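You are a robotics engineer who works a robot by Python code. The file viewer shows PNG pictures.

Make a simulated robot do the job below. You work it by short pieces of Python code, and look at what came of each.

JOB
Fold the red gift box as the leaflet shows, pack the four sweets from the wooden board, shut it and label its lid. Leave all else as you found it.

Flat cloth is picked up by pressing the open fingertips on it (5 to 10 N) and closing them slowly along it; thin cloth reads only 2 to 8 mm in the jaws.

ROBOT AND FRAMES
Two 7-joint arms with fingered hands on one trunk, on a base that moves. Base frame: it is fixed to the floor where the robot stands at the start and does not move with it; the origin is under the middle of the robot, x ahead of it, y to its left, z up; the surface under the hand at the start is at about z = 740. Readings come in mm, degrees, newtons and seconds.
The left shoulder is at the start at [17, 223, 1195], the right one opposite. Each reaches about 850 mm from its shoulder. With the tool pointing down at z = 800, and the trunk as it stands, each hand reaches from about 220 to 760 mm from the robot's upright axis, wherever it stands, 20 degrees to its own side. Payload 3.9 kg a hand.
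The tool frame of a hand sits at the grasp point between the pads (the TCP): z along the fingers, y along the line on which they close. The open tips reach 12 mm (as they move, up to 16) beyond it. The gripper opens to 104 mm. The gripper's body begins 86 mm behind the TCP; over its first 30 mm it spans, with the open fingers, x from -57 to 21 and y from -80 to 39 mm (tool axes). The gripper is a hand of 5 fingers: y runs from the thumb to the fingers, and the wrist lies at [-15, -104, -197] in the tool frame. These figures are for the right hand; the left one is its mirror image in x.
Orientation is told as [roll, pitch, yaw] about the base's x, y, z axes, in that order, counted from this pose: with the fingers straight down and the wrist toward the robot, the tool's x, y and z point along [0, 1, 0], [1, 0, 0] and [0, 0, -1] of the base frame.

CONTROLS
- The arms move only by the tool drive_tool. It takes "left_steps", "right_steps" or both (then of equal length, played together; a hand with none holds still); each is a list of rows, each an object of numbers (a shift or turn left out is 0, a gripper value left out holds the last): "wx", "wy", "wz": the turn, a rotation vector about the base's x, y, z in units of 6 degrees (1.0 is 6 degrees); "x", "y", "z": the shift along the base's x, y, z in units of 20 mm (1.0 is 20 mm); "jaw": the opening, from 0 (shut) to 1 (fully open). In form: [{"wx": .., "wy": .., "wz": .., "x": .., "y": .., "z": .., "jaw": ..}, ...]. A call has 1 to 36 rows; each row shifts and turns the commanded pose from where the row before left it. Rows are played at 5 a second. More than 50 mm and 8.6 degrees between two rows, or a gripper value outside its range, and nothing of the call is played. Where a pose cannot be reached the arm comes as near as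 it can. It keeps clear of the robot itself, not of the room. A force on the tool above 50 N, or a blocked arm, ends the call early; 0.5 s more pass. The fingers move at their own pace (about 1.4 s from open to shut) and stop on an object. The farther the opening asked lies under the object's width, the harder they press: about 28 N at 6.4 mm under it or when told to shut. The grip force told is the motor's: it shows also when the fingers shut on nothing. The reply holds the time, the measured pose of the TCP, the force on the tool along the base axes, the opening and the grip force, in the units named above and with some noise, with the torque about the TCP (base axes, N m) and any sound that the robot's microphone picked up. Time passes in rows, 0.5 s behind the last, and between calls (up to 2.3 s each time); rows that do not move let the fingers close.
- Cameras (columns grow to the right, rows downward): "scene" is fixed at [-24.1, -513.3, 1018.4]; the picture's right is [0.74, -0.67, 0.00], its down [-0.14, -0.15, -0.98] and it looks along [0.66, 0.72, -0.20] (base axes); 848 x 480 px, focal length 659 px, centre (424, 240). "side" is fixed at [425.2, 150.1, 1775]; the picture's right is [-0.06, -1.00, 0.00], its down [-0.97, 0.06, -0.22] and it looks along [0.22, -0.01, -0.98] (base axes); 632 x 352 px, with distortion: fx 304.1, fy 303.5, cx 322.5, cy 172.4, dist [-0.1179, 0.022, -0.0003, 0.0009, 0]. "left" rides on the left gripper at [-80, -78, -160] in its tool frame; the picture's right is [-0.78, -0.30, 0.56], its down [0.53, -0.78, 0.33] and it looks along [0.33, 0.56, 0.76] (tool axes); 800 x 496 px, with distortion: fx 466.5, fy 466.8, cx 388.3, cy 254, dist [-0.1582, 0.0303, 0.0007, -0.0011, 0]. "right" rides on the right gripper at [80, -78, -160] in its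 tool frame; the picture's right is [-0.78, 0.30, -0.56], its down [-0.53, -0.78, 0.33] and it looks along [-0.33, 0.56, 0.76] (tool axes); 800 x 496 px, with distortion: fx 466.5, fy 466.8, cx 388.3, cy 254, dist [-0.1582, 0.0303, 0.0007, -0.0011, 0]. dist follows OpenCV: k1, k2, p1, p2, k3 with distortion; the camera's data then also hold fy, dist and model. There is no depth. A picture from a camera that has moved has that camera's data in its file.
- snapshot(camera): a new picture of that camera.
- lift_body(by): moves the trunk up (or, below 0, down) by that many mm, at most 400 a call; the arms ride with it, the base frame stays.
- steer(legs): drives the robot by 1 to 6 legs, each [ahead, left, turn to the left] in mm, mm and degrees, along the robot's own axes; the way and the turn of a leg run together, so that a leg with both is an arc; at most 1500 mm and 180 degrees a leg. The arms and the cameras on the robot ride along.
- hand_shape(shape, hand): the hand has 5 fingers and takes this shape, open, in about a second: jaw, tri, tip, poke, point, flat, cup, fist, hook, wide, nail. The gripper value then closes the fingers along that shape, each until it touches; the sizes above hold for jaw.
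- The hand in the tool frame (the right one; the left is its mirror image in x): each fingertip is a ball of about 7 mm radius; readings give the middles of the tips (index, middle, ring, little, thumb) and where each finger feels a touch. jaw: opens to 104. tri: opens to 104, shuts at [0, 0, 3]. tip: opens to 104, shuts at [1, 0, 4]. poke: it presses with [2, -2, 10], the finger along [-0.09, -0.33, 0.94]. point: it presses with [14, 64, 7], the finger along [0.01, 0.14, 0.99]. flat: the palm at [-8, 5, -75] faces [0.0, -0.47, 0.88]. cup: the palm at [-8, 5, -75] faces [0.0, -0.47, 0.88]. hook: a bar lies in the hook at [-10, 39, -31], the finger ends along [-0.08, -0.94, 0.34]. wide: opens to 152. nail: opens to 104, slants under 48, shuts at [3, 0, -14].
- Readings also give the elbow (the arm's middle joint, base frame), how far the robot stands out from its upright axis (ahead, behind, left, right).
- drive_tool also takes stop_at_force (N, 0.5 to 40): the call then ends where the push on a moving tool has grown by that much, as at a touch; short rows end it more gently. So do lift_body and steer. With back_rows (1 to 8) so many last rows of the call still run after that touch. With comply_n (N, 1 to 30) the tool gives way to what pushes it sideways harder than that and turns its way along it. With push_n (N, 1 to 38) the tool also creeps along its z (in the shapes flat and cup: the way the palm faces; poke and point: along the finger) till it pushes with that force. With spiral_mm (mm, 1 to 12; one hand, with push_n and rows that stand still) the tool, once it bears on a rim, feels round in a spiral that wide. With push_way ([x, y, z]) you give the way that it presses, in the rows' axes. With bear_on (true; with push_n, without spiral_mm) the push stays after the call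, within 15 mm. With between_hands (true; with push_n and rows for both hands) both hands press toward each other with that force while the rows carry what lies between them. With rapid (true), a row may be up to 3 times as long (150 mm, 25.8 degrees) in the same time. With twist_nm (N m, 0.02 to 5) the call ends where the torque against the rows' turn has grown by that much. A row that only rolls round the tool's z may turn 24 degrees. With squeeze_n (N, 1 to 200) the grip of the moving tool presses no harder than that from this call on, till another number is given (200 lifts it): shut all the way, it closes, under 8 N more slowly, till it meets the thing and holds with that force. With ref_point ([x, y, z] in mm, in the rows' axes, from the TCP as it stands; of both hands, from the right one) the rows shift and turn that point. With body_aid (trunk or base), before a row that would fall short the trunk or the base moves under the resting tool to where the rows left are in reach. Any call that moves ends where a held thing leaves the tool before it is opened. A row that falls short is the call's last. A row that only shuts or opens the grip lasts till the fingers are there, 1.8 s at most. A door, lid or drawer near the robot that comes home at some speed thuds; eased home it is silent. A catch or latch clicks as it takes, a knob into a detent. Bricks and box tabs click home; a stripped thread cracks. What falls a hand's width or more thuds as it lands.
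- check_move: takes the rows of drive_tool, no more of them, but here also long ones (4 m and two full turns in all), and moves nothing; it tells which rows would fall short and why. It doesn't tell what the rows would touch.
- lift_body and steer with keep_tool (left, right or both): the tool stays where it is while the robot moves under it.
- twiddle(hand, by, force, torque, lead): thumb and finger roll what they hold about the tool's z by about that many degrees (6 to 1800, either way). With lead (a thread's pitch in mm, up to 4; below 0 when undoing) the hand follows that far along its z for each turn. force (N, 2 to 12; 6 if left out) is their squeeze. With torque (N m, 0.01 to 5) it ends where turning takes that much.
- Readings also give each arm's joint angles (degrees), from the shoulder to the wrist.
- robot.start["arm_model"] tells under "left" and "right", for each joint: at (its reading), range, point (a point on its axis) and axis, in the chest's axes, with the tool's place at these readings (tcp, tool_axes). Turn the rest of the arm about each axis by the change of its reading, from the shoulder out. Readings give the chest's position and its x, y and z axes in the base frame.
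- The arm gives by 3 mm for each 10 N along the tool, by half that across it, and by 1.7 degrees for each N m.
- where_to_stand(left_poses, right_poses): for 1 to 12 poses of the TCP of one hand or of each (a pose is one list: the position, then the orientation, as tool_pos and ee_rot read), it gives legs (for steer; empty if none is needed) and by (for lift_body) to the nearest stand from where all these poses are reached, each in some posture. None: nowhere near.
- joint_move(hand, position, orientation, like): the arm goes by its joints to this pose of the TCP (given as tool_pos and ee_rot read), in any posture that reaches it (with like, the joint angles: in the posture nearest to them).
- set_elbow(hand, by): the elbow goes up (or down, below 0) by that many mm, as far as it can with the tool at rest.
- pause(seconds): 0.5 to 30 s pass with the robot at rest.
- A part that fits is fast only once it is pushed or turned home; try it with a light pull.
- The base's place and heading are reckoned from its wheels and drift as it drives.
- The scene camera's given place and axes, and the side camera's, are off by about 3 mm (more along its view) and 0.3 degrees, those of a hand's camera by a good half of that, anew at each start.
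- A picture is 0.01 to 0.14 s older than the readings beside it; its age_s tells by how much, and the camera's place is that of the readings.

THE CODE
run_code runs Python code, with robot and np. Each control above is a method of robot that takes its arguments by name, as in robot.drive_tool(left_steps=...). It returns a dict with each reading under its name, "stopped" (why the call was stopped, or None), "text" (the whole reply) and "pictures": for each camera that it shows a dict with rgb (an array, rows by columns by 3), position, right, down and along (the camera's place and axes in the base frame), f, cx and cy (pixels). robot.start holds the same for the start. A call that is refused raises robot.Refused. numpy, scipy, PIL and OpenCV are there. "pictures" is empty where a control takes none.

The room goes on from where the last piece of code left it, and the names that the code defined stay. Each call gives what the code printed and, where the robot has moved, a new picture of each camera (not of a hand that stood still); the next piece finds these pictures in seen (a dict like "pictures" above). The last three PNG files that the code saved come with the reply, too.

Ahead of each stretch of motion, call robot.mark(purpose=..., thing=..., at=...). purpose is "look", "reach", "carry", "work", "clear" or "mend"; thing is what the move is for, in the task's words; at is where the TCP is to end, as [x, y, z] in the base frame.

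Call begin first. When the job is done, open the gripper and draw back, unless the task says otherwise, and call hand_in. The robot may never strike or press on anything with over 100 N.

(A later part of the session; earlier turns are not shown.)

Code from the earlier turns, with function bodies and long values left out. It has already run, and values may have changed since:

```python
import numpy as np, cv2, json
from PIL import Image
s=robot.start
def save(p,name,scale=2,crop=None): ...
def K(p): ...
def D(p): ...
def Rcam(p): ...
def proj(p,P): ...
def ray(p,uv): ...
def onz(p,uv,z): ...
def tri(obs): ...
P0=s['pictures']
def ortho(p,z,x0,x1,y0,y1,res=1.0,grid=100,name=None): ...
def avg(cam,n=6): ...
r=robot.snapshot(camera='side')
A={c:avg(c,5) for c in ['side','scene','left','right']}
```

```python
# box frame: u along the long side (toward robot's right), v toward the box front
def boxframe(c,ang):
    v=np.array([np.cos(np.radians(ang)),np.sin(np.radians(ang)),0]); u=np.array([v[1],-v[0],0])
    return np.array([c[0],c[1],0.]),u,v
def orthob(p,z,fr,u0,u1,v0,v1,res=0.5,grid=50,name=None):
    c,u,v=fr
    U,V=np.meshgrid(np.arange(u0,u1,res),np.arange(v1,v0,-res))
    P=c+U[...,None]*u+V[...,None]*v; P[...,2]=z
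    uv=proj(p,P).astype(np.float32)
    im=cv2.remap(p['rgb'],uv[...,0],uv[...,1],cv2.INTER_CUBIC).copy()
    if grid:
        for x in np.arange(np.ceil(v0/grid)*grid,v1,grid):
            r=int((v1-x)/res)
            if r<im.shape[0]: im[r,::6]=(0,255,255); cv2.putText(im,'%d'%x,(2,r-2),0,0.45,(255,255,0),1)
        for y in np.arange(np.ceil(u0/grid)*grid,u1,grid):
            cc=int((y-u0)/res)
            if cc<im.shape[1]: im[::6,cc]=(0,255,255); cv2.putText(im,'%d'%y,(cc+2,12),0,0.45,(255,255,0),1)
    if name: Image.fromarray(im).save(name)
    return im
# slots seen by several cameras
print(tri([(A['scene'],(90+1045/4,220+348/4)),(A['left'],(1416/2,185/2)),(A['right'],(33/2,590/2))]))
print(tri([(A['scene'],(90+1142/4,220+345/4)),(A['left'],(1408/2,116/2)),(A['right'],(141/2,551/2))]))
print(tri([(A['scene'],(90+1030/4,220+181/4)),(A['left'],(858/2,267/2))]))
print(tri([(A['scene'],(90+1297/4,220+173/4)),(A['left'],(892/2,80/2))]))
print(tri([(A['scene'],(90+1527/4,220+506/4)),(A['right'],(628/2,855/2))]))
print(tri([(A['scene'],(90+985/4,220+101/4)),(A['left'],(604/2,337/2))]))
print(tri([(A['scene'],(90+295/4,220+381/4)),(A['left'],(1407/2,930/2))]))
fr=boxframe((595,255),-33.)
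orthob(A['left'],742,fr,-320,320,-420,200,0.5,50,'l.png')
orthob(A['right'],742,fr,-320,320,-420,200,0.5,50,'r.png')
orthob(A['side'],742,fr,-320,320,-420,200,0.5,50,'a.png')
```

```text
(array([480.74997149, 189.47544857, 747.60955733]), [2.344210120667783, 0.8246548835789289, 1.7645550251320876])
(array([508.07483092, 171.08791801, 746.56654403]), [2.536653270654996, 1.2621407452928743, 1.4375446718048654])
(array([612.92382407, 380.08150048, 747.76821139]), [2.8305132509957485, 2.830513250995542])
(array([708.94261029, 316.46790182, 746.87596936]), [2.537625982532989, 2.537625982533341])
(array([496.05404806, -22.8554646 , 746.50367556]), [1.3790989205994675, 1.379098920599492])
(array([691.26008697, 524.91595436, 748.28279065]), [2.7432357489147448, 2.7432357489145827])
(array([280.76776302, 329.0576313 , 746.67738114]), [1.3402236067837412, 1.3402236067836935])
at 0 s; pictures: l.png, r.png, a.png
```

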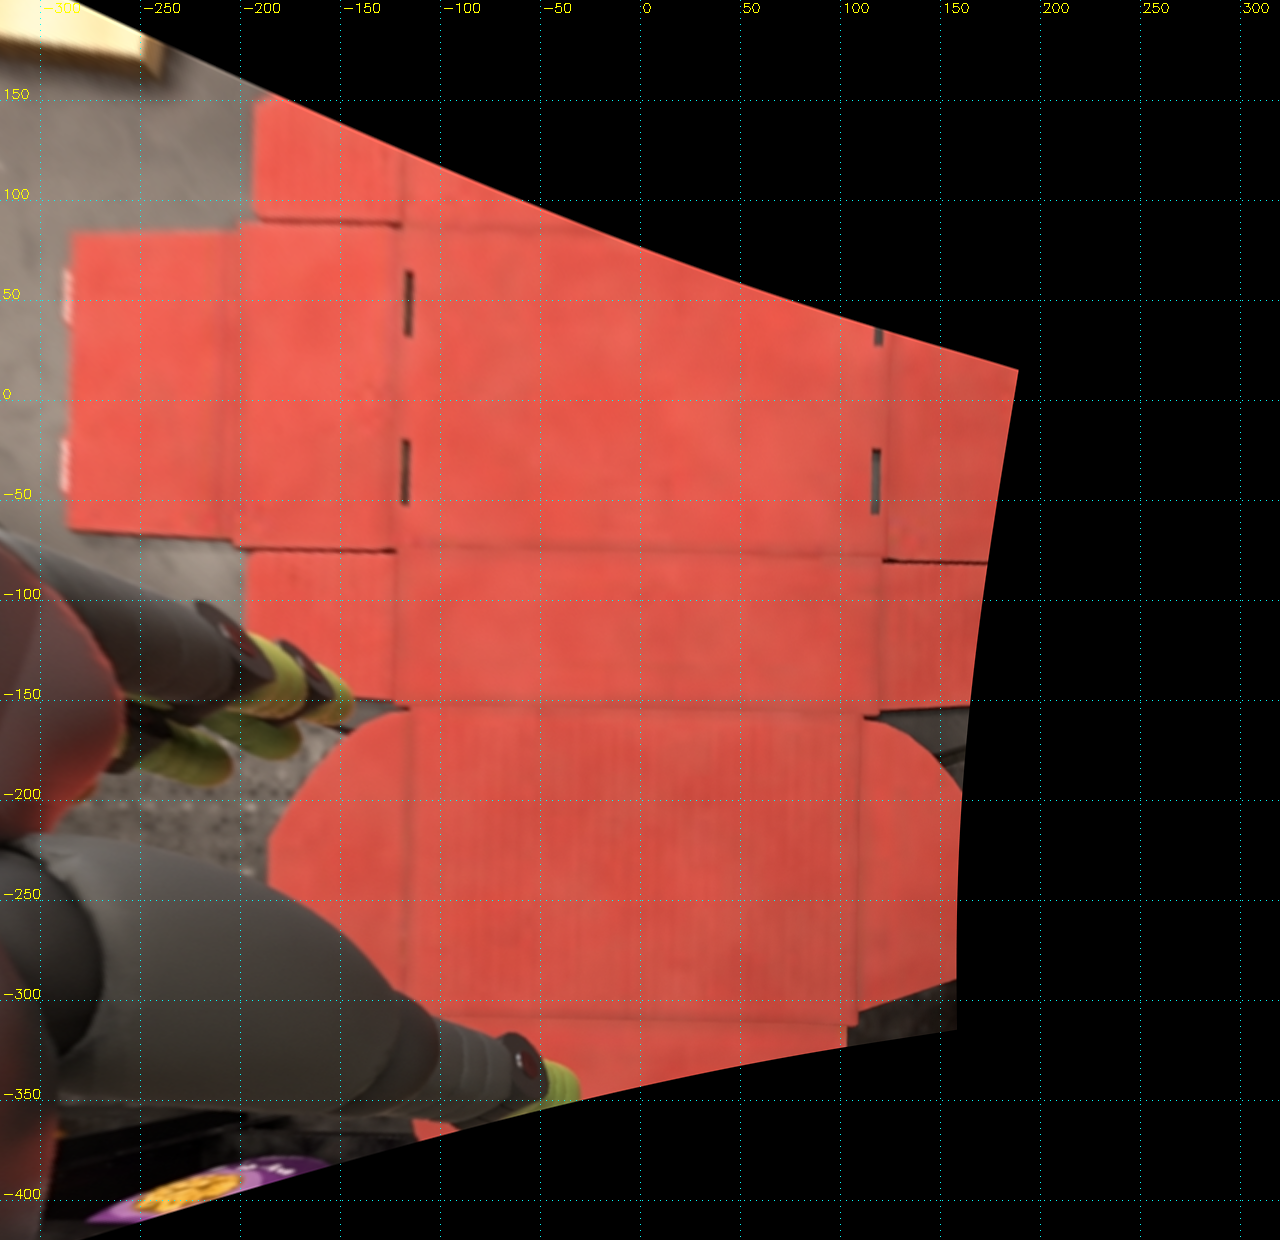

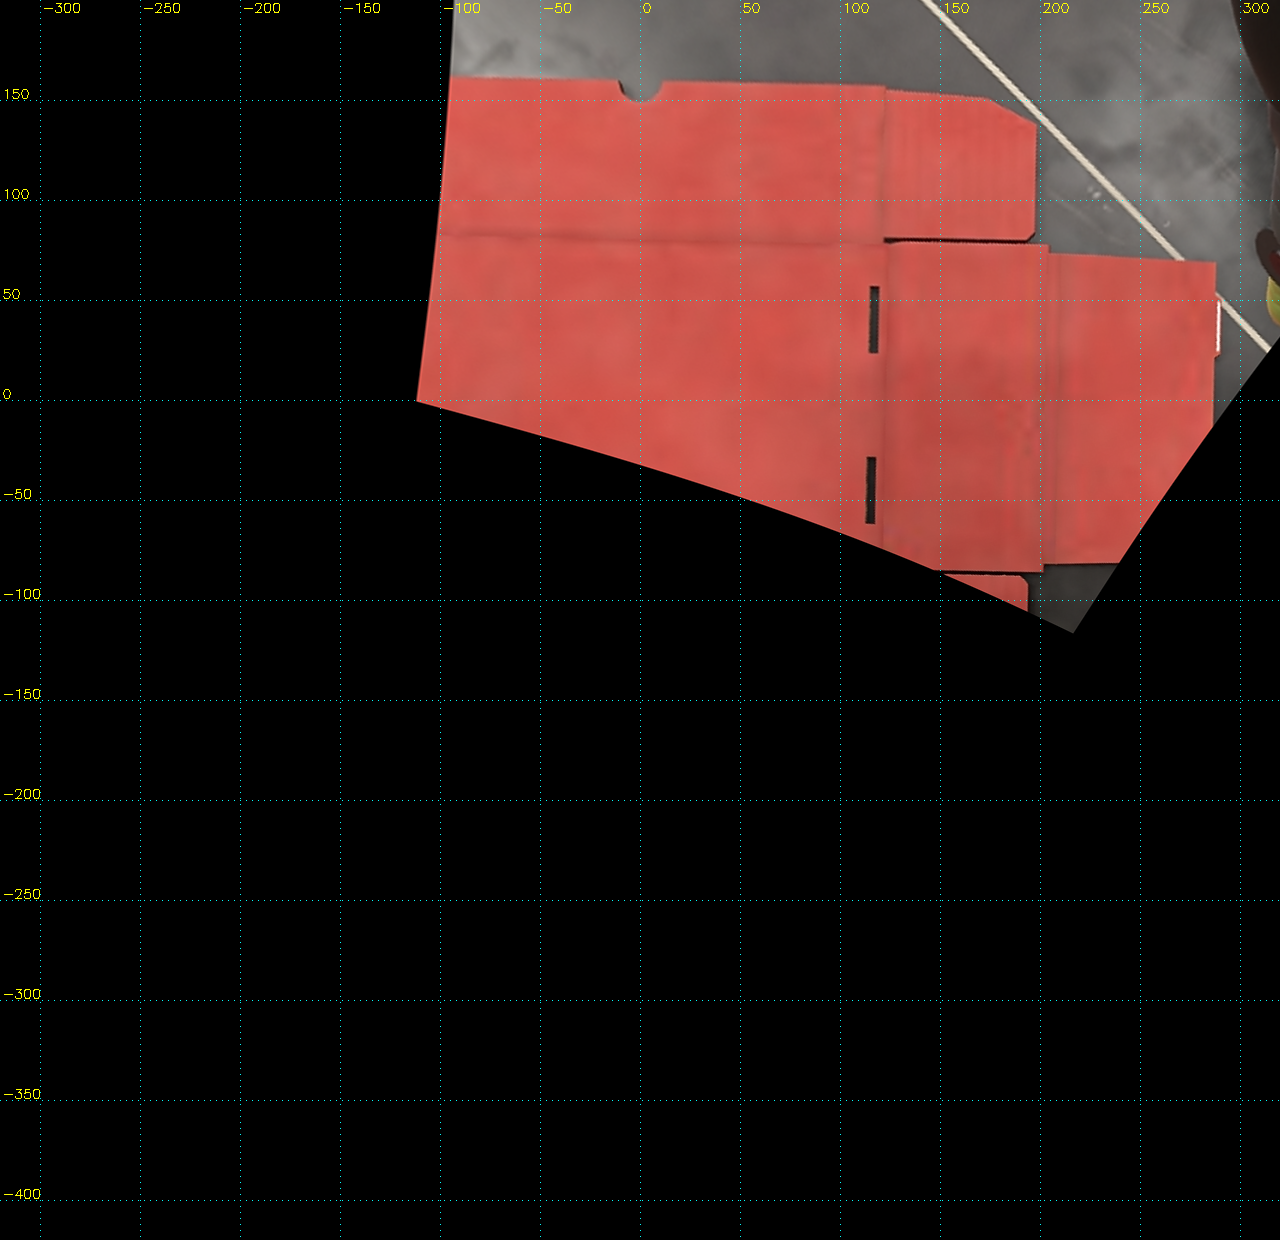

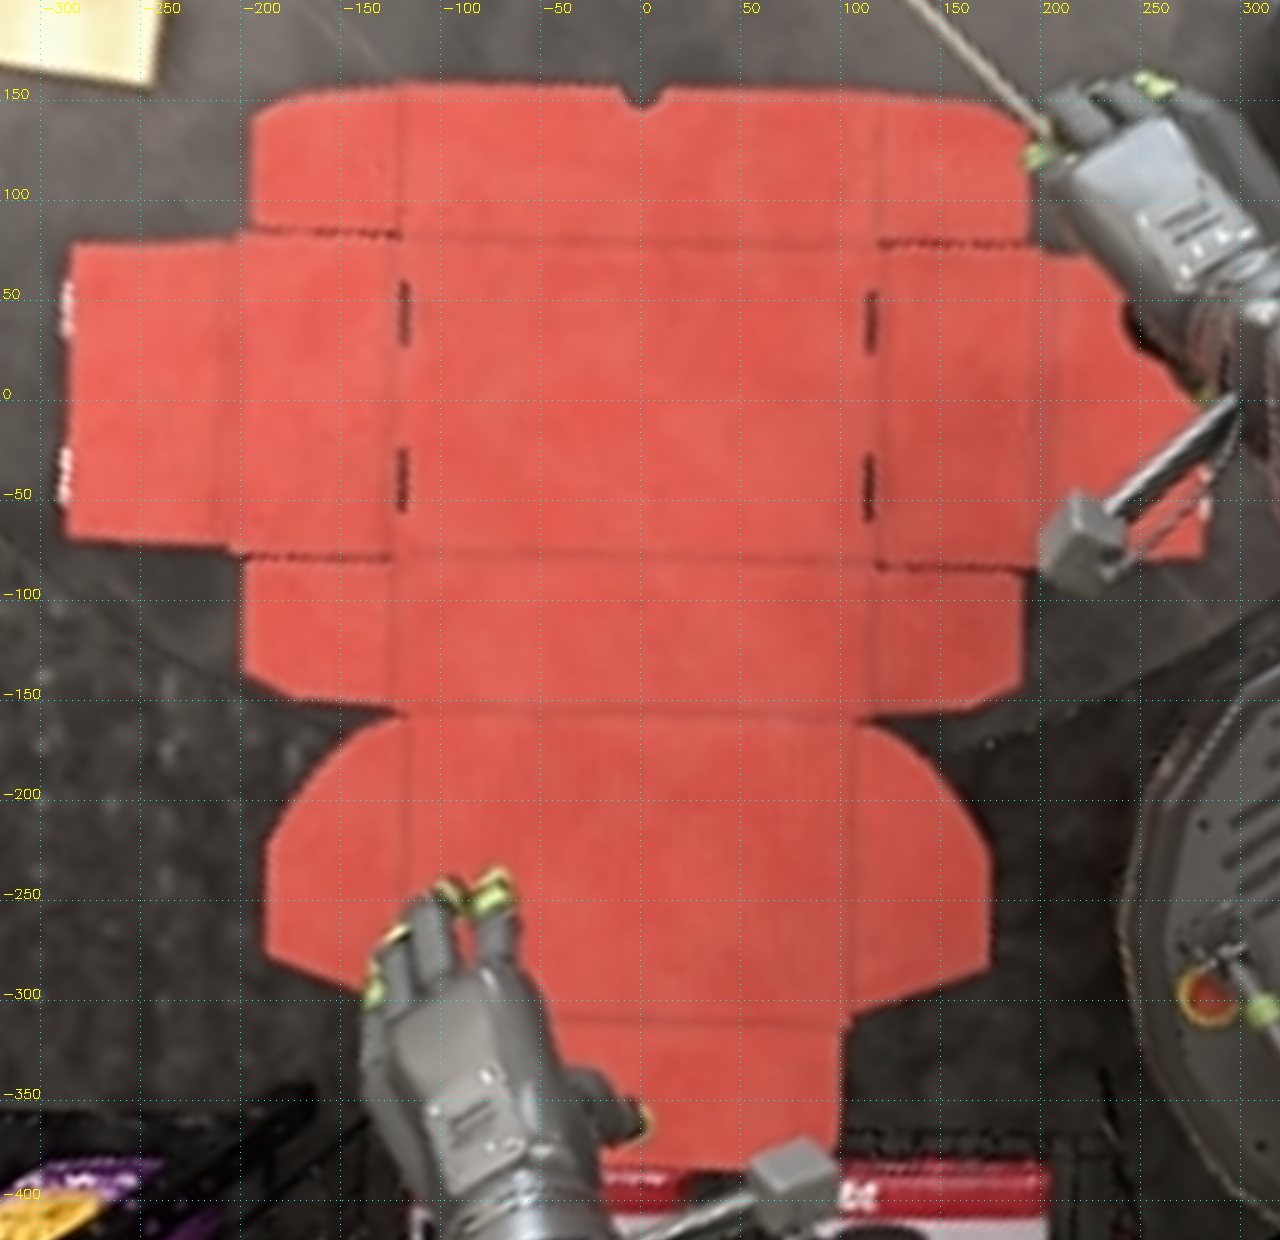

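```python
from scipy.spatial.transform import Rotation as Rot, Slerp
from scipy.optimize import least_squares
AM=s['arm_model']
R0=np.array([[0,1,0],[1,0,0],[0,0,-1.]]).T   # columns: tool axes
def rpy2R(e): return Rot.from_euler('xyz',e,degrees=True).as_matrix()@R0
def R2rpy(R): return Rot.from_matrix(R@R0.T).as_euler('xyz',degrees=True)
def rod(a,t):
    a=np.asarray(a,float);a=a/np.linalg.norm(a);Kx=np.array([[0,-a[2],a[1]],[a[2],0,-a[0]],[-a[1],a[0],0]])
    return np.eye(3)+np.sin(t)*Kx+(1-np.cos(t))*Kx@Kx
def fk(h,q,full=False):
    m=AM[h];R=np.eye(3);t=np.zeros(3);pts=[];axs=[]
    for i in range(7):
        p=np.array(m['point'][i]);a=np.array(m['axis'][i])
        pts.append(R@p+t);axs.append(R@a)
        Ri=rod(a,np.radians(q[i]-m['at'][i]))
        t=R@(p-Ri@p)+t;R=R@Ri
    P=R@np.array(m['tcp'])+t;Rt=R@np.array(m['tool_axes']).T
    return (P,Rt,np.array(pts),np.array(axs)) if full else (P,Rt)
def chest(r): return np.array(r['chest position'],float),np.array(r['chest axes'],float).T
for h in ['left','right']:
    cp,cR=chest(s);P,Rt,pts,axs=fk(h,s[h+'_joint angles'],True)
    print(h,cp+cR@P,R2rpy(cR@Rt),'\n',(cp+pts@cR.T).round())
    print('joints in tool frame',((pts-P)@Rt).round(),(axs@Rt).round(2)[4:])
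    print(np.linalg.norm(pts[3]-pts[1]),np.linalg.norm(pts[5]-pts[3]))
save(A['scene'],'a.png',6,(490,270,690,420))
save(A['side'],'l.png',12,(380,165,450,235))
save(A['scene'],'r.png',8,(440,205,620,260))
```

```text
left [369.71762918 407.34565271 898.64509843] [ 0.00366266 -0.05118557 -0.04640103] 
 [[  16.  155. 1195.]
 [  16.  224. 1195.]
 [   0.  305. 1141.]
 [ -17.  497. 1016.]
 [  79.  484. 1035.]
 [ 265.  422. 1096.]
 [ 298.  422. 1052.]]
joints in tool frame [[-253. -353. -296.]
 [-183. -353. -296.]
 [-103. -369. -243.]
 [  90. -387. -118.]
 [  77. -291. -137.]
 [  15. -104. -197.]
 [  15.  -71. -153.]] [[ 0.3  -0.91  0.29]
 [-0.95 -0.25  0.19]
 [ 0.   -0.6  -0.8 ]]
328.19385893361823 303.0750737627926
right [500.71733286  35.04108489 910.06525073] [ 0.05949845 -0.00895156 -0.05503288] 
 [[  16. -152. 1195.]
 [  16. -222. 1195.]
 [ 100. -239. 1147.]
 [ 303. -260. 1040.]
 [ 345. -172. 1055.]
 [ 396.   20. 1107.]
 [ 429.   20. 1063.]]
joints in tool frame [[-188. -484. -285.]
 [-257. -484. -285.]
 [-274. -400. -237.]
 [-296. -197. -130.]
 [-207. -156. -145.]
 [ -15. -104. -197.]
 [ -15.  -71. -153.]] [[ 0.93  0.25 -0.25]
 [ 0.35 -0.75  0.56]
 [-0.    0.6   0.8 ]]
328.20903188008526 303.0931537042414
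at 0 s; pictures: a.png, l.png, r.png
```

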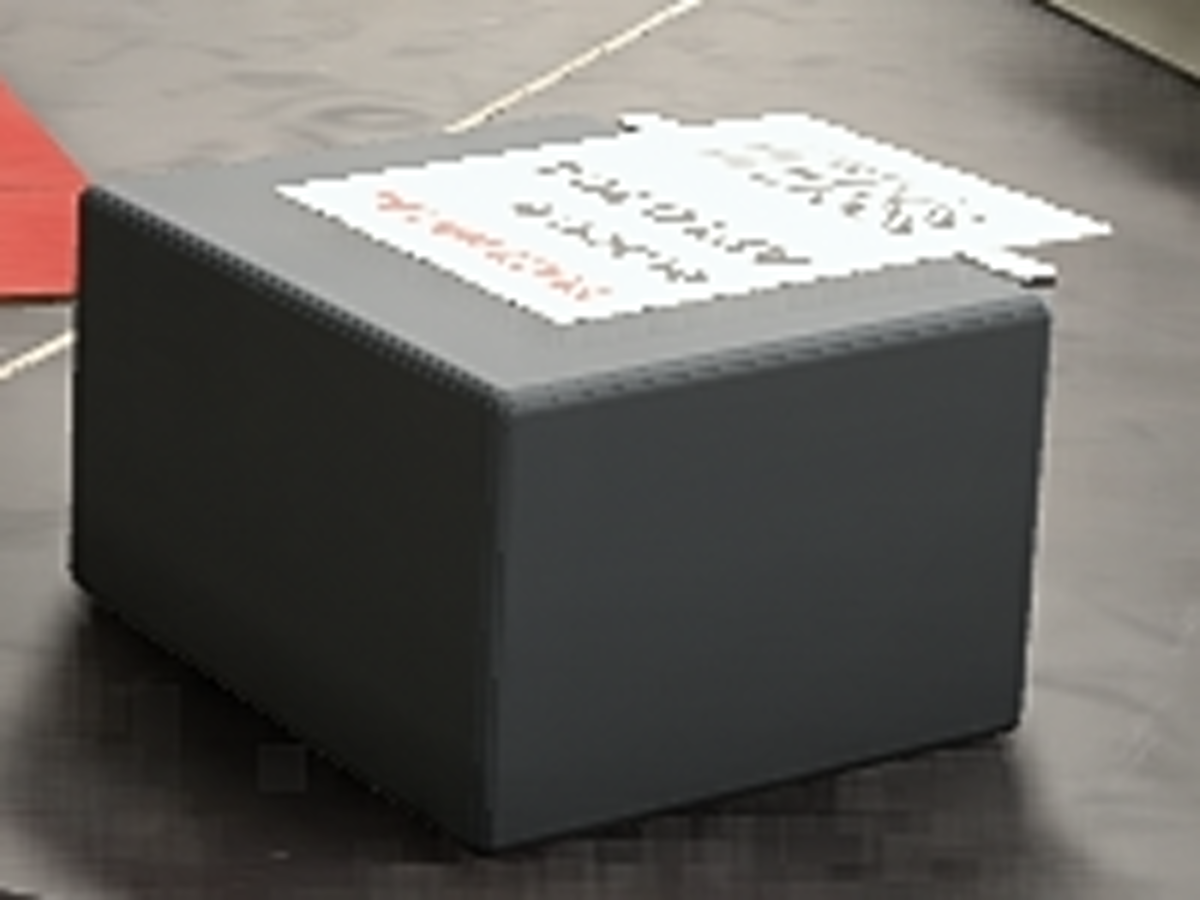

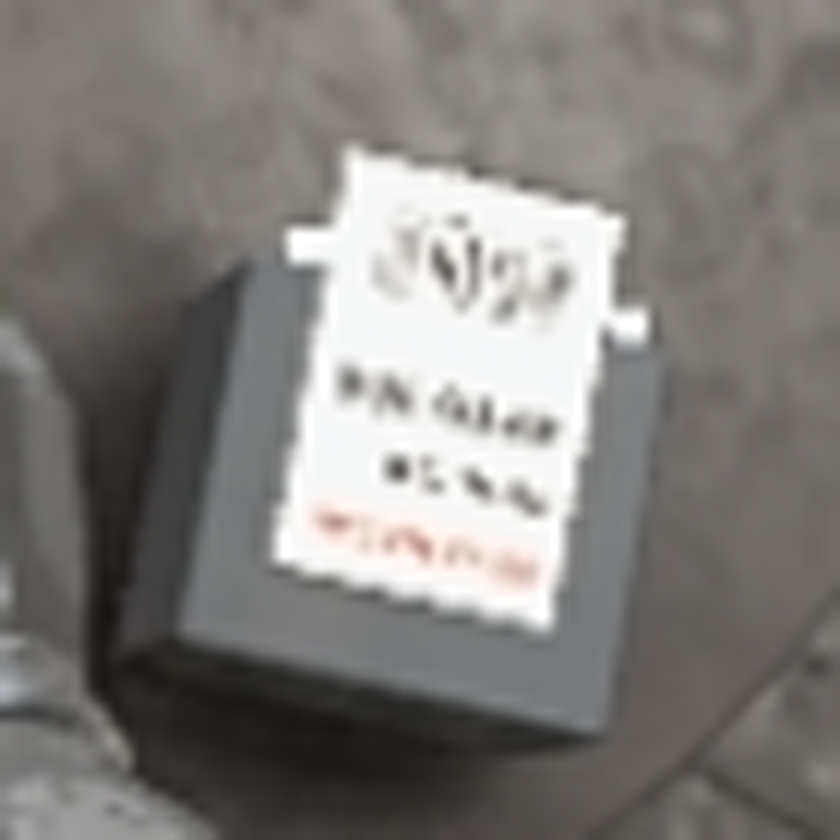

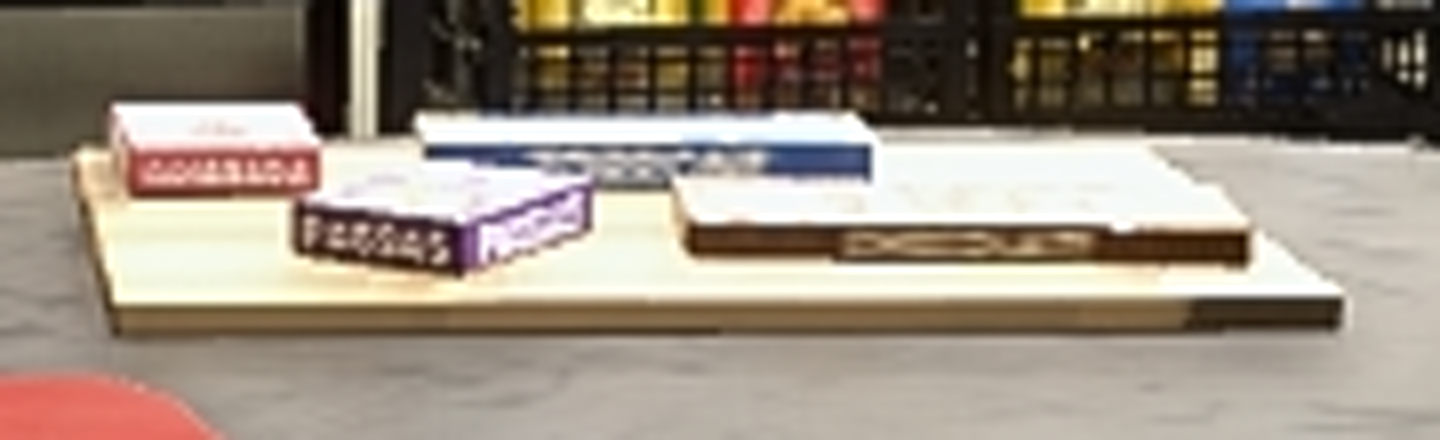

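```python
def gam(im,g=0.6): return (255*(im/255.)**g).astype(np.uint8)
save(gam(A['side']['rgb']),'a.png',5,(0,200,330,352))
save(gam(A['scene']['rgb']),'l.png',3,(0,0,280,480))
fr=boxframe((595,254),-34.2)
def tob(P,fr_=None):
    c,u,v=fr_ or fr; P=np.asarray(P,float); return np.stack([(P-c)@u,(P-c)@v,P[...,2]],-1)
for z in [0,100,300,500,700,850,1000]:
    print(z,[tob(onz(A['side'],uv,z)).round()[:2] for uv in [(297,315),(190,262),(65,283),(195,255)]])
```

```text
0 [array([ 274., -512.]), array([-407., -594.]), array([-1016., -1146.]), array([-405., -545.])]
100 [array([ 268., -488.]), array([-374., -566.]), array([ -948., -1086.]), array([-372., -519.])]
300 [array([ 258., -439.]), array([-308., -508.]), array([-813., -966.]), array([-306., -467.])]
500 [array([ 248., -391.]), array([-242., -450.]), array([-679., -846.]), array([-240., -415.])]
700 [array([ 237., -342.]), array([-175., -392.]), array([-544., -727.]), array([-174., -363.])]
850 [array([ 229., -306.]), array([-125., -349.]), array([-442., -637.]), array([-124., -323.])]
1000 [array([ 222., -270.]), array([ -76., -306.]), array([-341., -547.]), array([ -74., -284.])]
at 0 s; pictures: a.png, l.png
```

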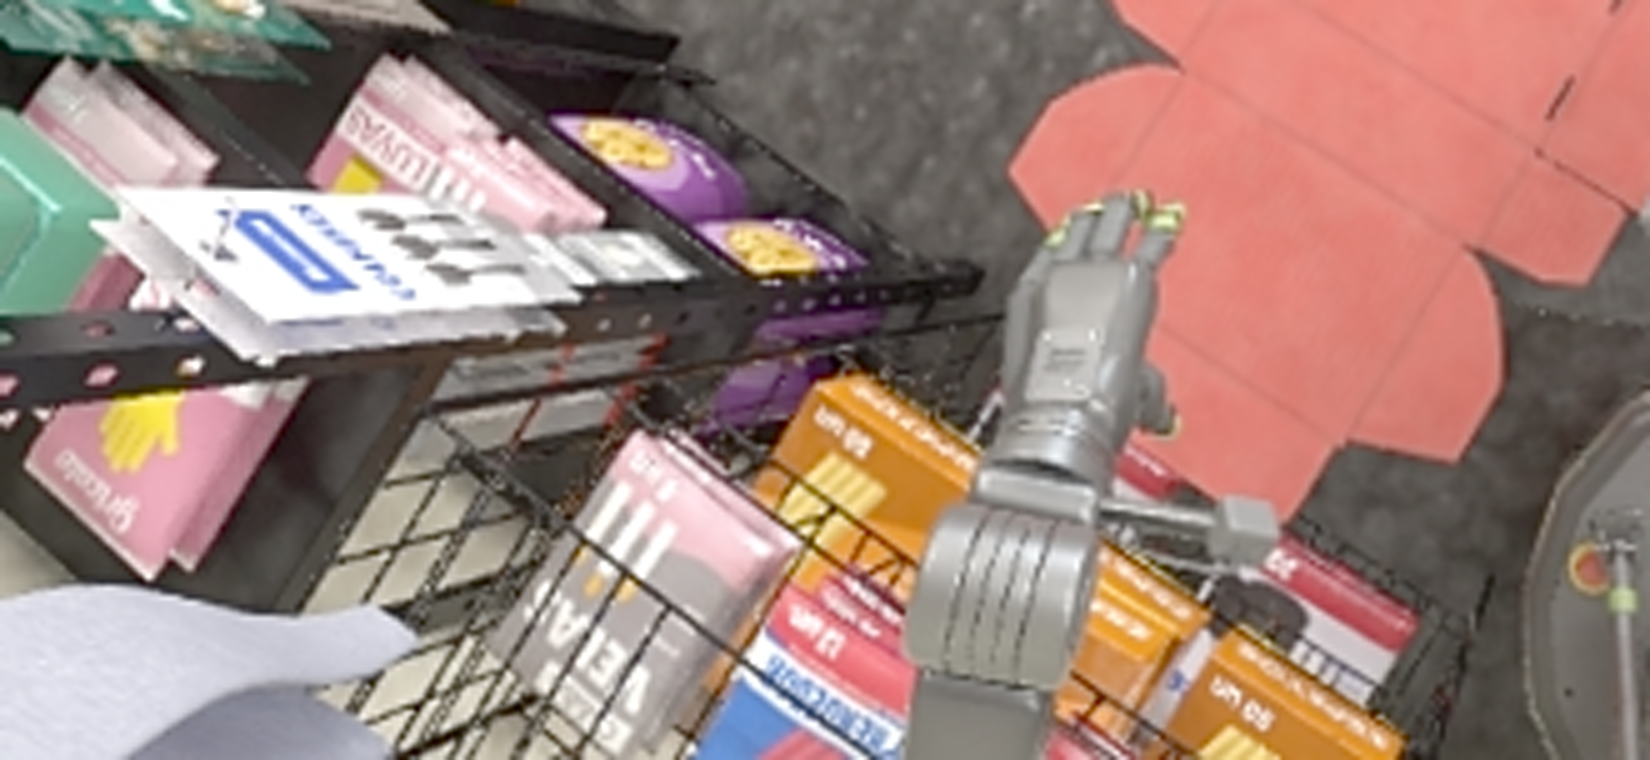

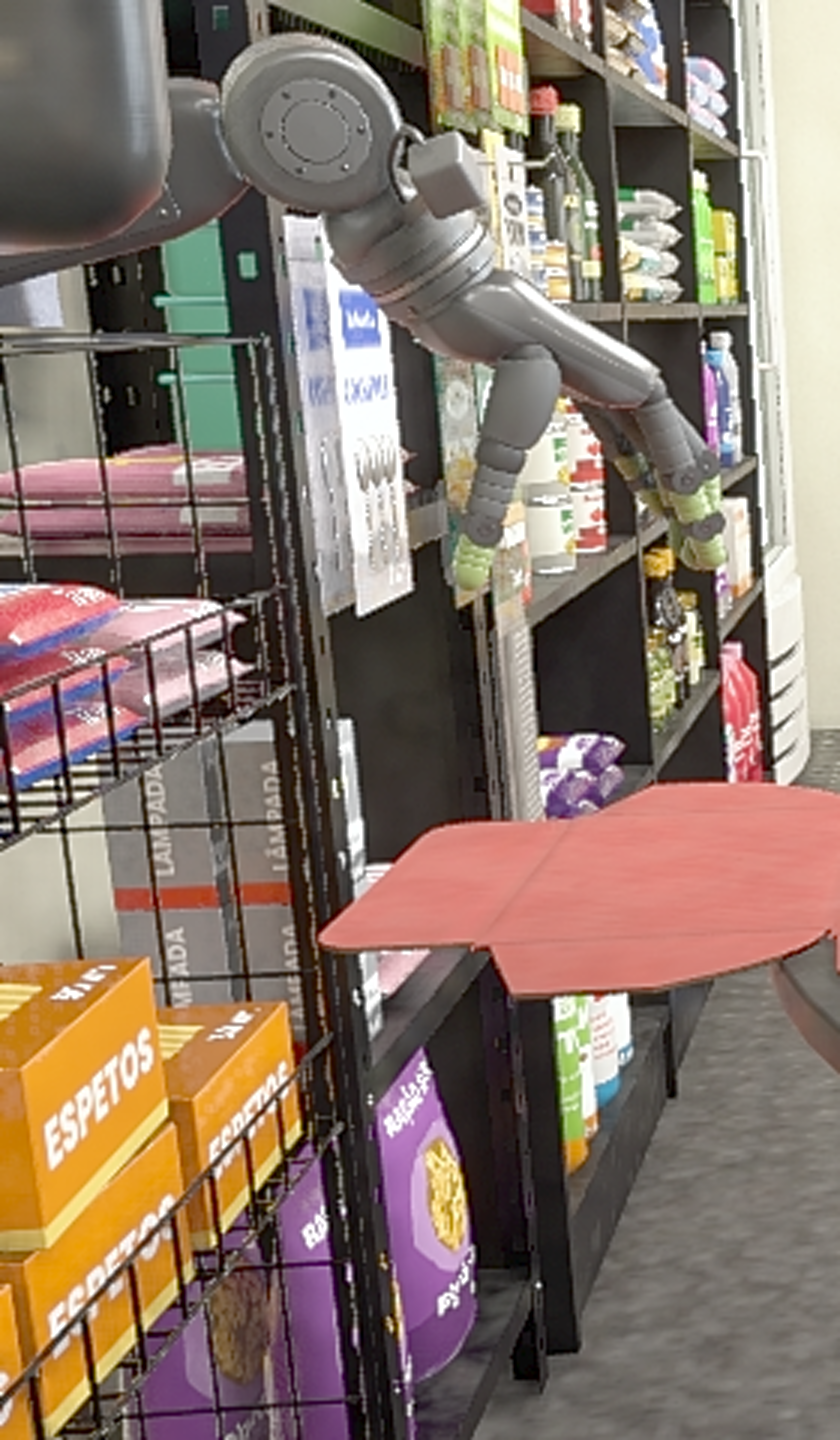

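```python
def wts(l=None,r=None):
    kw={}
    if l: kw['left_poses']=[list(map(float,p)) for p in l]
    if r: kw['right_poses']=[list(map(float,p)) for p in r]
    try:
        o=robot.where_to_stand(**kw); return o['text'].replace('\n',' ')
    except Exception as e: return str(e)
def fwd(x,y,hd,X,Y,z,yaw=0):
    c,s_=np.cos(np.radians(hd)),np.sin(np.radians(hd)); return [x+c*X-s_*Y,y+s_*X+c*Y,z,0,0,hd+yaw]
for (x,y,hd) in [(300,-150,60),(300,-75,60),(375,-225,60),(300,0,45),(300,75,60),(375,-150,45)]:
    for Xr in [760,850]:
        print((x,y,hd),Xr,wts([fwd(x,y,hd,Xr,200,800)],[fwd(x,y,hd,Xr,-200,800)]))
save(gam(A['scene']['rgb'],0.5),'a.png',3,(250,330,848,480))
```

```text
(300, -150, 60) 760 legs: [[225.0, 75.0, 0.0], [0.0, 0.0, 60.0]] by: -100.0
(300, -150, 60) 850 legs: [[825.0, 750.0, 0.0], [0.0, 0.0, 15.0]] by: 0.0
(300, -75, 60) 760 legs: [[750.0, 750.0, 0.0], [0.0, 0.0, 15.0]] by: 0.0
(300, -75, 60) 850 legs: [[750.0, 675.0, 0.0], [0.0, 0.0, -30.0]] by: 0.0
(375, -225, 60) 760 legs: [[225.0, 75.0, 0.0], [0.0, 0.0, 30.0]] by: -200.0
(375, -225, 60) 850 legs: [[675.0, 750.0, 0.0], [0.0, 0.0, 60.0]] by: -200.0
(300, 0, 45) 760 legs: [[900.0, 750.0, 0.0], [0.0, 0.0, 15.0]] by: -100.0
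(300, 0, 45) 850 legs: [[975.0, 675.0, 0.0], [0.0, 0.0, -30.0]] by: 0.0
(300, 75, 60) 760 legs: [[675.0, 600.0, 0.0], [0.0, 0.0, -30.0]] by: 0.0
(300, 75, 60) 850 legs: [[750.0, 675.0, 0.0]] by: 0.0
(375, -150, 45) 760 legs: [[675.0, 750.0, 0.0], [0.0, 0.0, 60.0]] by: -200.0
(375, -150, 45) 850 legs: [[900.0, 750.0, 0.0], [0.0, 0.0, 30.0]] by: -200.0
at 0 s; pictures: scene, side, a.png
```

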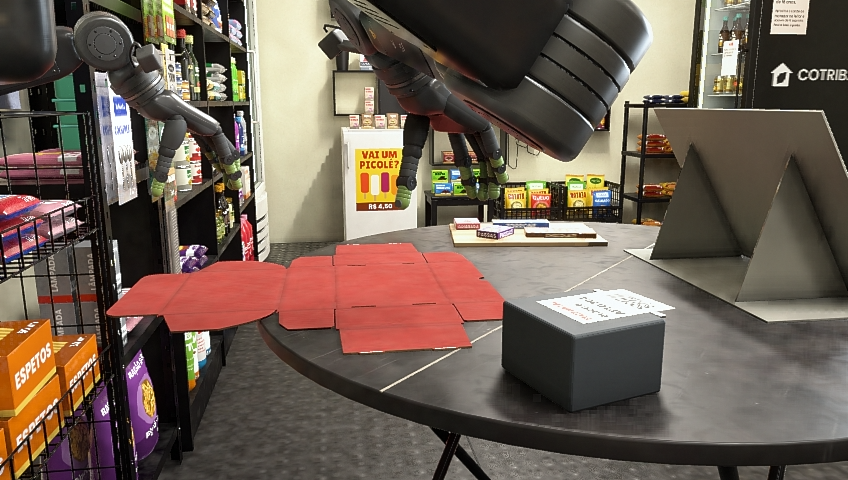

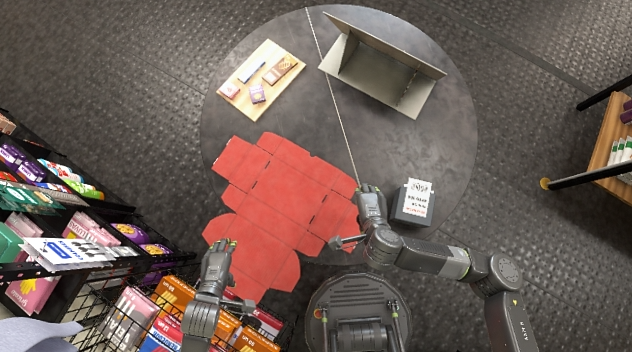

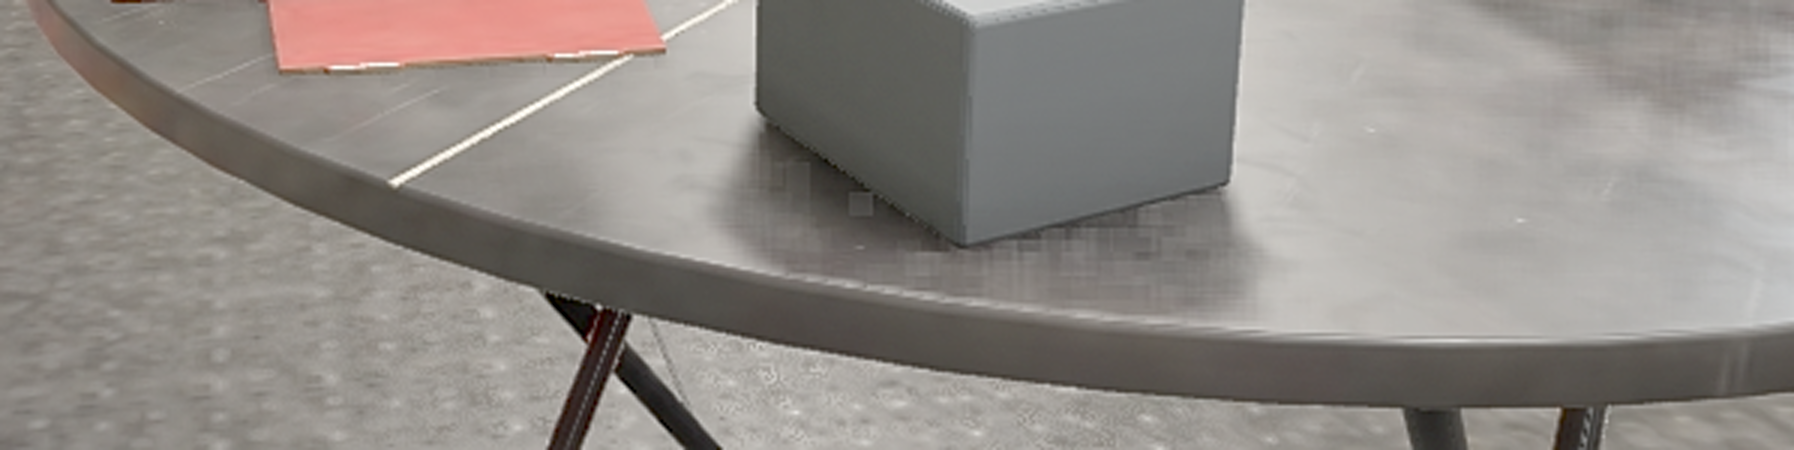

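```python
import re,time
t0=time.time()
res={}
for ang in [-45,-30,-15,0,15,30]:
    for d in [900,1000,1100,1200]:
        p=[d*np.cos(np.radians(ang)),d*np.sin(np.radians(ang)),1100,0,0,ang]
        o=wts(None,[p]); print(ang,d,o)
    if time.time()-t0>100: break
print(time.time()-t0)
```

```text
-45 900 legs: [[150.0, -75.0, 0.0]] by: 0.0
-45 1000 legs: [[225.0, -150.0, 0.0]] by: 0.0
-45 1100 legs: [[300.0, -225.0, 0.0]] by: 0.0
-45 1200 legs: [[300.0, -375.0, 0.0]] by: 0.0
-30 900 legs: [[225.0, 0.0, 0.0]] by: 0.0
-30 1000 legs: [[300.0, -75.0, 0.0]] by: 0.0
-30 1100 legs: [[300.0, -225.0, 0.0], [0.0, 0.0, 15.0]] by: 0.0
-30 1200 legs: [[525.0, -600.0, 0.0]] by: 0.0
-15 900 legs: [[300.0, -75.0, 0.0]] by: 0.0
-15 1000 legs: [[300.0, -75.0, 0.0], [0.0, 0.0, 15.0]] by: 0.0
-15 1100 legs: [[300.0, -75.0, 0.0], [0.0, 0.0, 60.0]] by: 0.0
-15 1200 legs: [[900.0, -525.0, 0.0], [0.0, 0.0, 30.0]] by: 0.0
0 900 legs: [[225.0, 0.0, 0.0], [0.0, 0.0, 30.0]] by: 0.0
0 1000 legs: [[225.0, 0.0, 0.0], [0.0, 0.0, 60.0]] by: 0.0
0 1100 legs: [[300.0, -75.0, 0.0], [0.0, 0.0, 60.0]] by: 0.0
0 1200 legs: [[975.0, 675.0, 0.0], [0.0, 0.0, -15.0]] by: 0.0
15 900 legs: [[225.0, 0.0, 0.0], [0.0, 0.0, 60.0]] by: 0.0
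15 1000 legs: [[225.0, 75.0, 0.0], [0.0, 0.0, 60.0]] by: 0.0
15 1100 legs: [[750.0, 675.0, 0.0]] by: 0.0
15 1200 legs: [[750.0, 675.0, 0.0]] by: 0.0
30 900 legs: [[225.0, 75.0, 0.0], [0.0, 0.0, 60.0]] by: 0.0
30 1000 legs: [[825.0, 750.0, 0.0]] by: -200.0
30 1100 legs: [[675.0, 600.0, 0.0], [0.0, 0.0, -30.0]] by: 0.0
30 1200 legs: [[675.0, 600.0, 0.0], [0.0, 0.0, -30.0]] by: 0.0
14.219593524932861
at 0 s; pictures: scene, side
```

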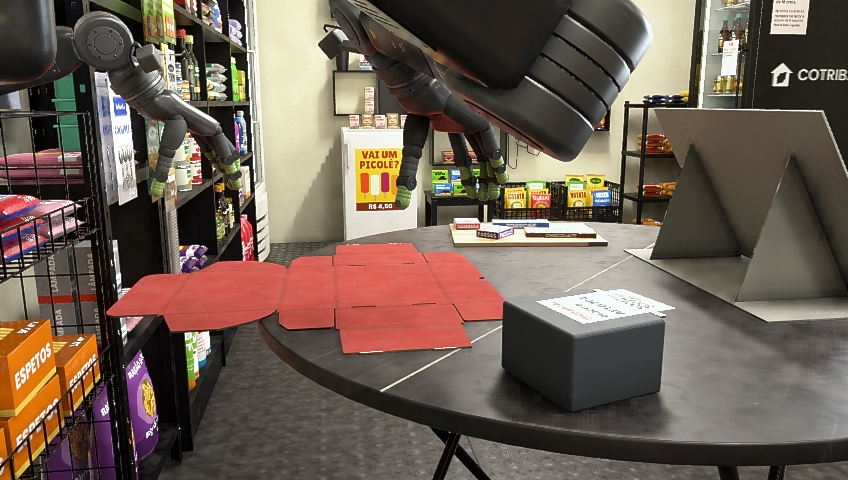

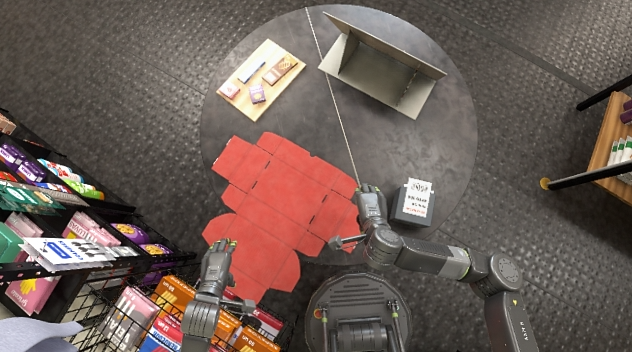

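```python
def Rz(d): return rod([0,0,1],np.radians(d))
def Rx(d): return rod([1,0,0],np.radians(d))
def Ry(d): return rod([0,1,0],np.radians(d))
CH0=chest(s); B0=np.array(s['robot x, y, heading'])
def chest_at(x,y,hd,dz=0):
    cp,cR=CH0; R=Rz(hd-B0[2])
    return np.array([x,y,0])+R@(cp-np.array([B0[0],B0[1],0]))+[0,0,dz],R@cR
CAMT={}
for h in ['left','right']:
    Rt=rpy2R(s[h+'_ee_rot']);p=P0[h]
    CAMT[h]=(Rt.T@(p['position']-np.array(s[h+'_tool_pos'])),Rcam(p)@Rt)
    print(CAMT[h][0].round(1))
def camat(h,P,R):
    p=dict(P0[h]);p['position']=P+R@CAMT[h][0];M=CAMT[h][1]@R.T;p['right'],p['down'],p['along']=M;return p
HM=np.zeros((496,800),np.uint8)
cv2.fillPoly(HM,[np.array([(385,230),(430,190),(500,163),(565,163),(800,345),(800,496),(300,496),(305,465),(400,395),(435,325),(450,280)])],1)
HMd=cv2.distanceTransform((1-HM).astype(np.uint8),cv2.DIST_L2,5)-cv2.distanceTransform(HM,cv2.DIST_L2,5)
from scipy.ndimage import map_coordinates
def vis(h,uv):
    u=uv[:,0] if h=='right' else 2*388.3-uv[:,0]
    m=np.minimum.reduce([uv[:,0],800-uv[:,0],uv[:,1],496-uv[:,1]])
    return np.minimum(m,map_coordinates(HMd,[np.clip(uv[:,1],0,495),np.clip(u,0,799)],order=1))
LC=np.array([[1103,107,1007],[867,-238,1007],[995,-320,750],[1225,30,750.]])
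LP=np.array([LC[0]*(1-a)*(1-b)+LC[1]*a*(1-b)+LC[2]*a*b+LC[3]*(1-a)*b for a in np.linspace(0,1,5) for b in np.linspace(0,1,4)])
nL=np.array([0.73,-0.49,0.48])
ST=(285,-125,56)
def lookcost(q,h='right',ret=False):
    cp,cR=chest_at(*ST);P,Rt,pts,_=fk(h,q,True);P=cp+cR@P;Rt=cR@Rt;pts=cp+pts@cR.T
    p=camat(h,P,Rt);d=p['position']-LP;dn=np.linalg.norm(d,axis=1);ci=d@nL/dn
    c=(LP-p['position'])@Rcam(p).T
    uv=np.clip(proj(p,LP),-600,1400);v=vis(h,uv)
    rs=list(np.maximum(0,15-v)*0.1)+list(np.maximum(0,0.6-c[:,2]/dn)*50)+list(dn/466/np.maximum(ci,0.05)*0.6)
    rs+=[max(0,1060-P[2])*0.2,max(0,1110-pts[3][2])*0.2,max(0,1110-pts[5][2])*.2]
    if ret: return P,Rt,p,v,ci,pts
    return np.array(rs)
rg=np.array(AM['right']['range']);lo=rg[:,0]+6;hi=rg[:,1]-6;lo[3]=20
rng=np.random.default_rng(0);sol=[]
for k in range(25):
    q0=np.clip(np.array([40,70,-60,40,-120,90,-100])+rng.normal(0,45,7),lo+1,hi-1)
    o=least_squares(lookcost,q0,bounds=(lo,hi),max_nfev=60);sol.append((o.cost,o.x))
sol.sort(key=lambda a:a[0])
for c,q in sol[:10]:
    P,Rt,p,v,ci,pts=lookcost(q,ret=True);print(round(c,1),q.round(),P.round(),R2rpy(Rt).round(),p['position'].round(),v.min().round(),ci.min().round(2),pts[3].round())
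```

```text
[ -82.2  -76.8 -160.6]
[  77.4  -77.7 -161.4]
10.2 [ 39. 104. -44.  41. -45. 109. -62.] [1001. -321. 1112.] [ -47.   54. -147.] [1098. -463. 1206.] 10.0 0.54 [ 728. -438. 1253.]
12.3 [ 79.  98. -68.  46. -44. 108.  -4.] [1010. -280. 1095.] [-56.  22. 170.] [1040. -466. 1148.] 9.0 0.45 [ 733. -439. 1208.]
14.4 [  69.   99.  -40.   36.  -77.  102. -142.] [1023. -363. 1146.] [ 43.  42. -10.] [1069. -424. 1326.] 7.0 0.51 [ 729. -443. 1224.]
17.6 [  59.  102.  -40.   61.  -77.   91. -154.] [1012. -288. 1133.] [24. 25.  7.] [1016. -282. 1328.] 9.0 0.4 [ 722. -448. 1238.]
22.6 [ 158.   66. -128.   34.  -52.   93.  -79.] [1050. -107. 1381.] [81. 68. -4.] [1106. -257. 1492.] -4.0 0.51 [ 759. -340. 1325.]
22.7 [146.  69. -99.  36. -70.  97. -75.] [1048. -106. 1381.] [80. 67. -4.] [1104. -256. 1492.] -4.0 0.51 [ 771. -333. 1304.]
24.6 [ 89.  79. -36.  69. -87. 104. -59.] [ 998.  -76. 1281.] [ 51.  65. -30.] [1060. -200. 1420.] -9.0 0.43 [ 783. -352. 1208.]
24.9 [ 52.  98.  -8.  64. -60.  89. -72.] [1004. -168. 1344.] [93. 64.  9.] [1055. -327. 1443.] -14.0 0.48 [ 735. -432. 1236.]
25.9 [101.  90. -54.  77. -74.  89. -61.] [ 989.  -98. 1307.] [77. 63. -7.] [1036. -245. 1427.] -10.0 0.43 [ 755. -408. 1208.]
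29.3 [ 55.  94. -13.  62. -64.  88. -71.] [1027. -153. 1310.] [93. 67.  7.] [1078. -313. 1408.] -30.0 0.5 [ 746. -420. 1220.]
at 0 s; pictures: none, as the robot has not moved
```

```python
ST8={'r':s}
def cur(h):
    r=ST8['r'];return np.array(r[h+'_tool_pos'],float),rpy2R(r[h+'_ee_rot'])
def angle(Ra,Rb): return np.degrees(np.linalg.norm(Rot.from_matrix(Ra@Rb.T).as_rotvec()))
def path(start,wps,step=35,rstep=7,n=None,smooth=0,ease=True):
    """start=(P,R); wps=[(P,R)...] -> list of poses, one per row"""
    pts=[start]+[(np.array(w[0],float),w[1]) for w in wps]
    L=[max(np.linalg.norm(b[0]-a[0])/step,angle(a[1],b[1])/rstep,1e-6) for a,b in zip(pts[:-1],pts[1:])]
    S=np.r_[0,np.cumsum(L)]
    if n is None: n=max(1,int(np.ceil(S[-1]+(1 if ease and S[-1]>1.5 else 0))))
    w=np.ones(n)
    if ease and n>2: w[0]=w[-1]=0.5
    t=np.cumsum(w)/w.sum()*S[-1];t[-1]=S[-1]
    sl=Slerp(S,Rot.from_matrix([p[1] for p in pts]))
    Ps=np.stack([np.interp(t,S,[p[0][k] for p in pts]) for k in range(3)],1);Rs=sl(np.clip(t,0,S[-1])).as_matrix()
    for k in range(smooth):
        Q=np.vstack([start[0],Ps]);Ps[:-1]=0.25*Q[:-2]+0.5*Q[1:-1]+0.25*Q[2:]
    return [(p,r) for p,r in zip(Ps,Rs)]
def rows(start,poses,jaw=None):
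    out=[];P,R=start
    for i,(p,r) in enumerate(poses):
        d=(p-P)/20;w=np.degrees(Rot.from_matrix(r@R.T).as_rotvec())/6
        o=dict(x=float(d[0]),y=float(d[1]),z=float(d[2]),wx=float(w[0]),wy=float(w[1]),wz=float(w[2]))
        if jaw is not None:
            j=jaw[i] if np.ndim(jaw) else jaw
            if j is not None: o['jaw']=float(j)
        out.append(o);P,R=p,r
    return out
def ikstep(h,q,P,R,ch,iters=30):
    cp,cR=ch;Pt=cR.T@(P-cp);Rt=cR.T@R;q=np.array(q,float);rg=np.array(AM[h]['range'])
    for it in range(iters):
        p,r,pts,axs=fk(h,q,True)
        e=np.r_[(Pt-p)/200,Rot.from_matrix(Rt@r.T).as_rotvec()]
        if np.linalg.norm(e)<5e-4: break
        J=np.vstack([np.cross(axs,p-pts).T/200,axs.T])
        m=np.minimum(q-rg[:,0],rg[:,1]-q);W=np.diag(np.clip(m/25,0.02,1))
        dq=W@J.T@np.linalg.solve(J@W@J.T+1e-3*np.eye(6),e)
        dq=np.degrees(dq);dq*=min(1,12/np.abs(dq).max())
        q=np.clip(q+dq,rg[:,0]+0.5,rg[:,1]-0.5)
    p,r,pts,axs=fk(h,q,True)
    return q,np.linalg.norm(Pt-p),angle(Rt,r),cp+pts@cR.T
def sim(h,poses,q=None,ch=None,show=4):
    q=np.array(ST8['r'][h+'_joint angles']) if q is None else q;ch=ch or chest(ST8['r']);out=[]
    for i,(P,R) in enumerate(poses):
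        q,e,ea,pts=ikstep(h,q,P,R,ch);out.append((q,e,ea,pts))
        if show and (i%show==0 or i==len(poses)-1): print(h,i,q.round(),'err %.0f %.0f'%(e,ea),'elbow',pts[3].round())
    return out
def brief(r,hands=('left','right')):
    print('t',r.get('time'),'stopped',r.get('stopped'))
    for h in hands:
        print(' ',h,r[h+'_tool_pos'],r[h+'_ee_rot'],'F',r[h+'_wrist_force'],'gap',r[h+'_finger_gap'],'gf',r[h+'_finger_force'],'q',np.round(r[h+'_joint angles']).tolist())
    known=('time','left_tool_pos','left_ee_rot','left_wrist_force','left_moment','left_finger_gap','left_finger_force','left_shape','left_fingertips','left_joint angles','left_elbow','right_tool_pos','right_ee_rot','right_wrist_force','right_moment','right_finger_gap','right_finger_force','right_shape','right_fingertips','right_joint angles','right_elbow','trunk travel left (down, up)','robot x, y, heading','stands out','chest position','chest axes')
    for l in r['text'].split('\n'):
        if l.split(':')[0] not in known: print('  >',l)
LOG=[]
def took(r,hands=('left','right'),quiet=False):
    ST8['r']=r;LOG.append({k:v for k,v in r.items() if k!='pictures'})
    if not quiet: brief(r,hands)
    return r
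def pad(ps,n): return ps+[ps[-1]]*(n-len(ps))
def mk(L=None,R=None,jl=None,jr=None):
    kw={};n=max(len(L or []),len(R or []))
    def pj(j): return (list(j)+[j[-1]]*(n-len(j))) if (j is not None and np.ndim(j)) else j
    if L: kw['left_steps']=rows(cur('left'),pad(L,n),pj(jl))
    if R: kw['right_steps']=rows(cur('right'),pad(R,n),pj(jr))
    return kw
def chk(L=None,R=None):
    print('check:',robot.check_move(**mk(L,R))['text'])
def go(L=None,R=None,jl=None,jr=None,quiet=False,**opt):
    r=robot.drive_tool(**mk(L,R,jl,jr),**opt)
    return took(r,[h for h,x in (('left',L),('right',R)) if x],quiet)
L1=path(cur('left'),[((440,190,975),rpy2R([0,0,-25]))],n=12)
R1=path(cur('right'),[((430,-300,1120),rpy2R([0,0,-15]))],n=12)
o=sim('left',L1,show=2);print([tob(x[3][3]).round() for x in o[::2]])
o=sim('right',R1,show=2)
chk(L1,R1)
```

```text
left 0 [-13.  56.  17. 124.  50. -72.  19.] err 0 0 elbow [ -10.  500. 1018.]
left 2 [ -4.  58.   7. 126.  50. -74.  22.] err 0 0 elbow [  21.  503. 1022.]
left 4 [  8.  57.  -3. 127.  51. -78.  23.] err 0 0 elbow [  56.  499. 1019.]
left 6 [ 19.  53. -12. 127.  50. -83.  23.] err 0 0 elbow [  95.  484. 1011.]
left 8 [ 28.  48. -19. 126.  50. -88.  22.] err 0 0 elbow [ 135.  463. 1003.]
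left 10 [ 36.  42. -24. 124.  49. -91.  21.] err 0 0 elbow [ 173.  437. 1000.]
left 11 [ 38.  41. -26. 123.  49. -92.  21.] err 0 0 elbow [ 182.  430. 1000.]
[array([ 137., -638., 1018.]), array([ 116., -615., 1022.]), array([ 100., -583., 1019.]), array([  91., -543., 1011.]), array([  86., -498., 1003.]), array([  86., -452., 1000.])]
right 0 [  62.   12.  -69.   96. -154.   95. -111.] err 0 0 elbow [ 302. -271. 1042.]
right 2 [  62.   20.  -63.  107. -150.  101. -112.] err 0 0 elbow [ 294. -319. 1050.]
right 4 [  63.   29.  -57.  116. -144.  106. -112.] err 0 0 elbow [ 281. -365. 1064.]
right 6 [  65.   38.  -51.  121. -137.  109. -114.] err 0 0 elbow [ 262. -410. 1086.]
right 8 [  67.   47.  -44.  124. -129.  110. -116.] err 0 0 elbow [ 235. -452. 1110.]
right 10 [  69.   56.  -37.  123. -121.  111. -121.] err 0 0 elbow [ 201. -486. 1134.]
right 11 [  69.   58.  -36.  122. -120.  111. -122.] err 0 0 elbow [ 192. -493. 1139.]
check: every row is in reach
left fingertips at the last pose, as now bent (base frame): [[489.0, 159.0, 973.0], [497.0, 174.0, 972.0], [505.0, 189.0, 976.0], [509.0, 204.0, 995.0], [385.0, 214.0, 974.0]]
right fingertips at the last pose, as now bent (base frame): [[487.0, -311.0, 1118.0], [483.0, -327.0, 1117.0], [479.0, -344.0, 1121.0], [473.0, -358.0, 1140.0], [372.0, -286.0, 1119.0]]
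at 0 s; pictures: scene, side
```

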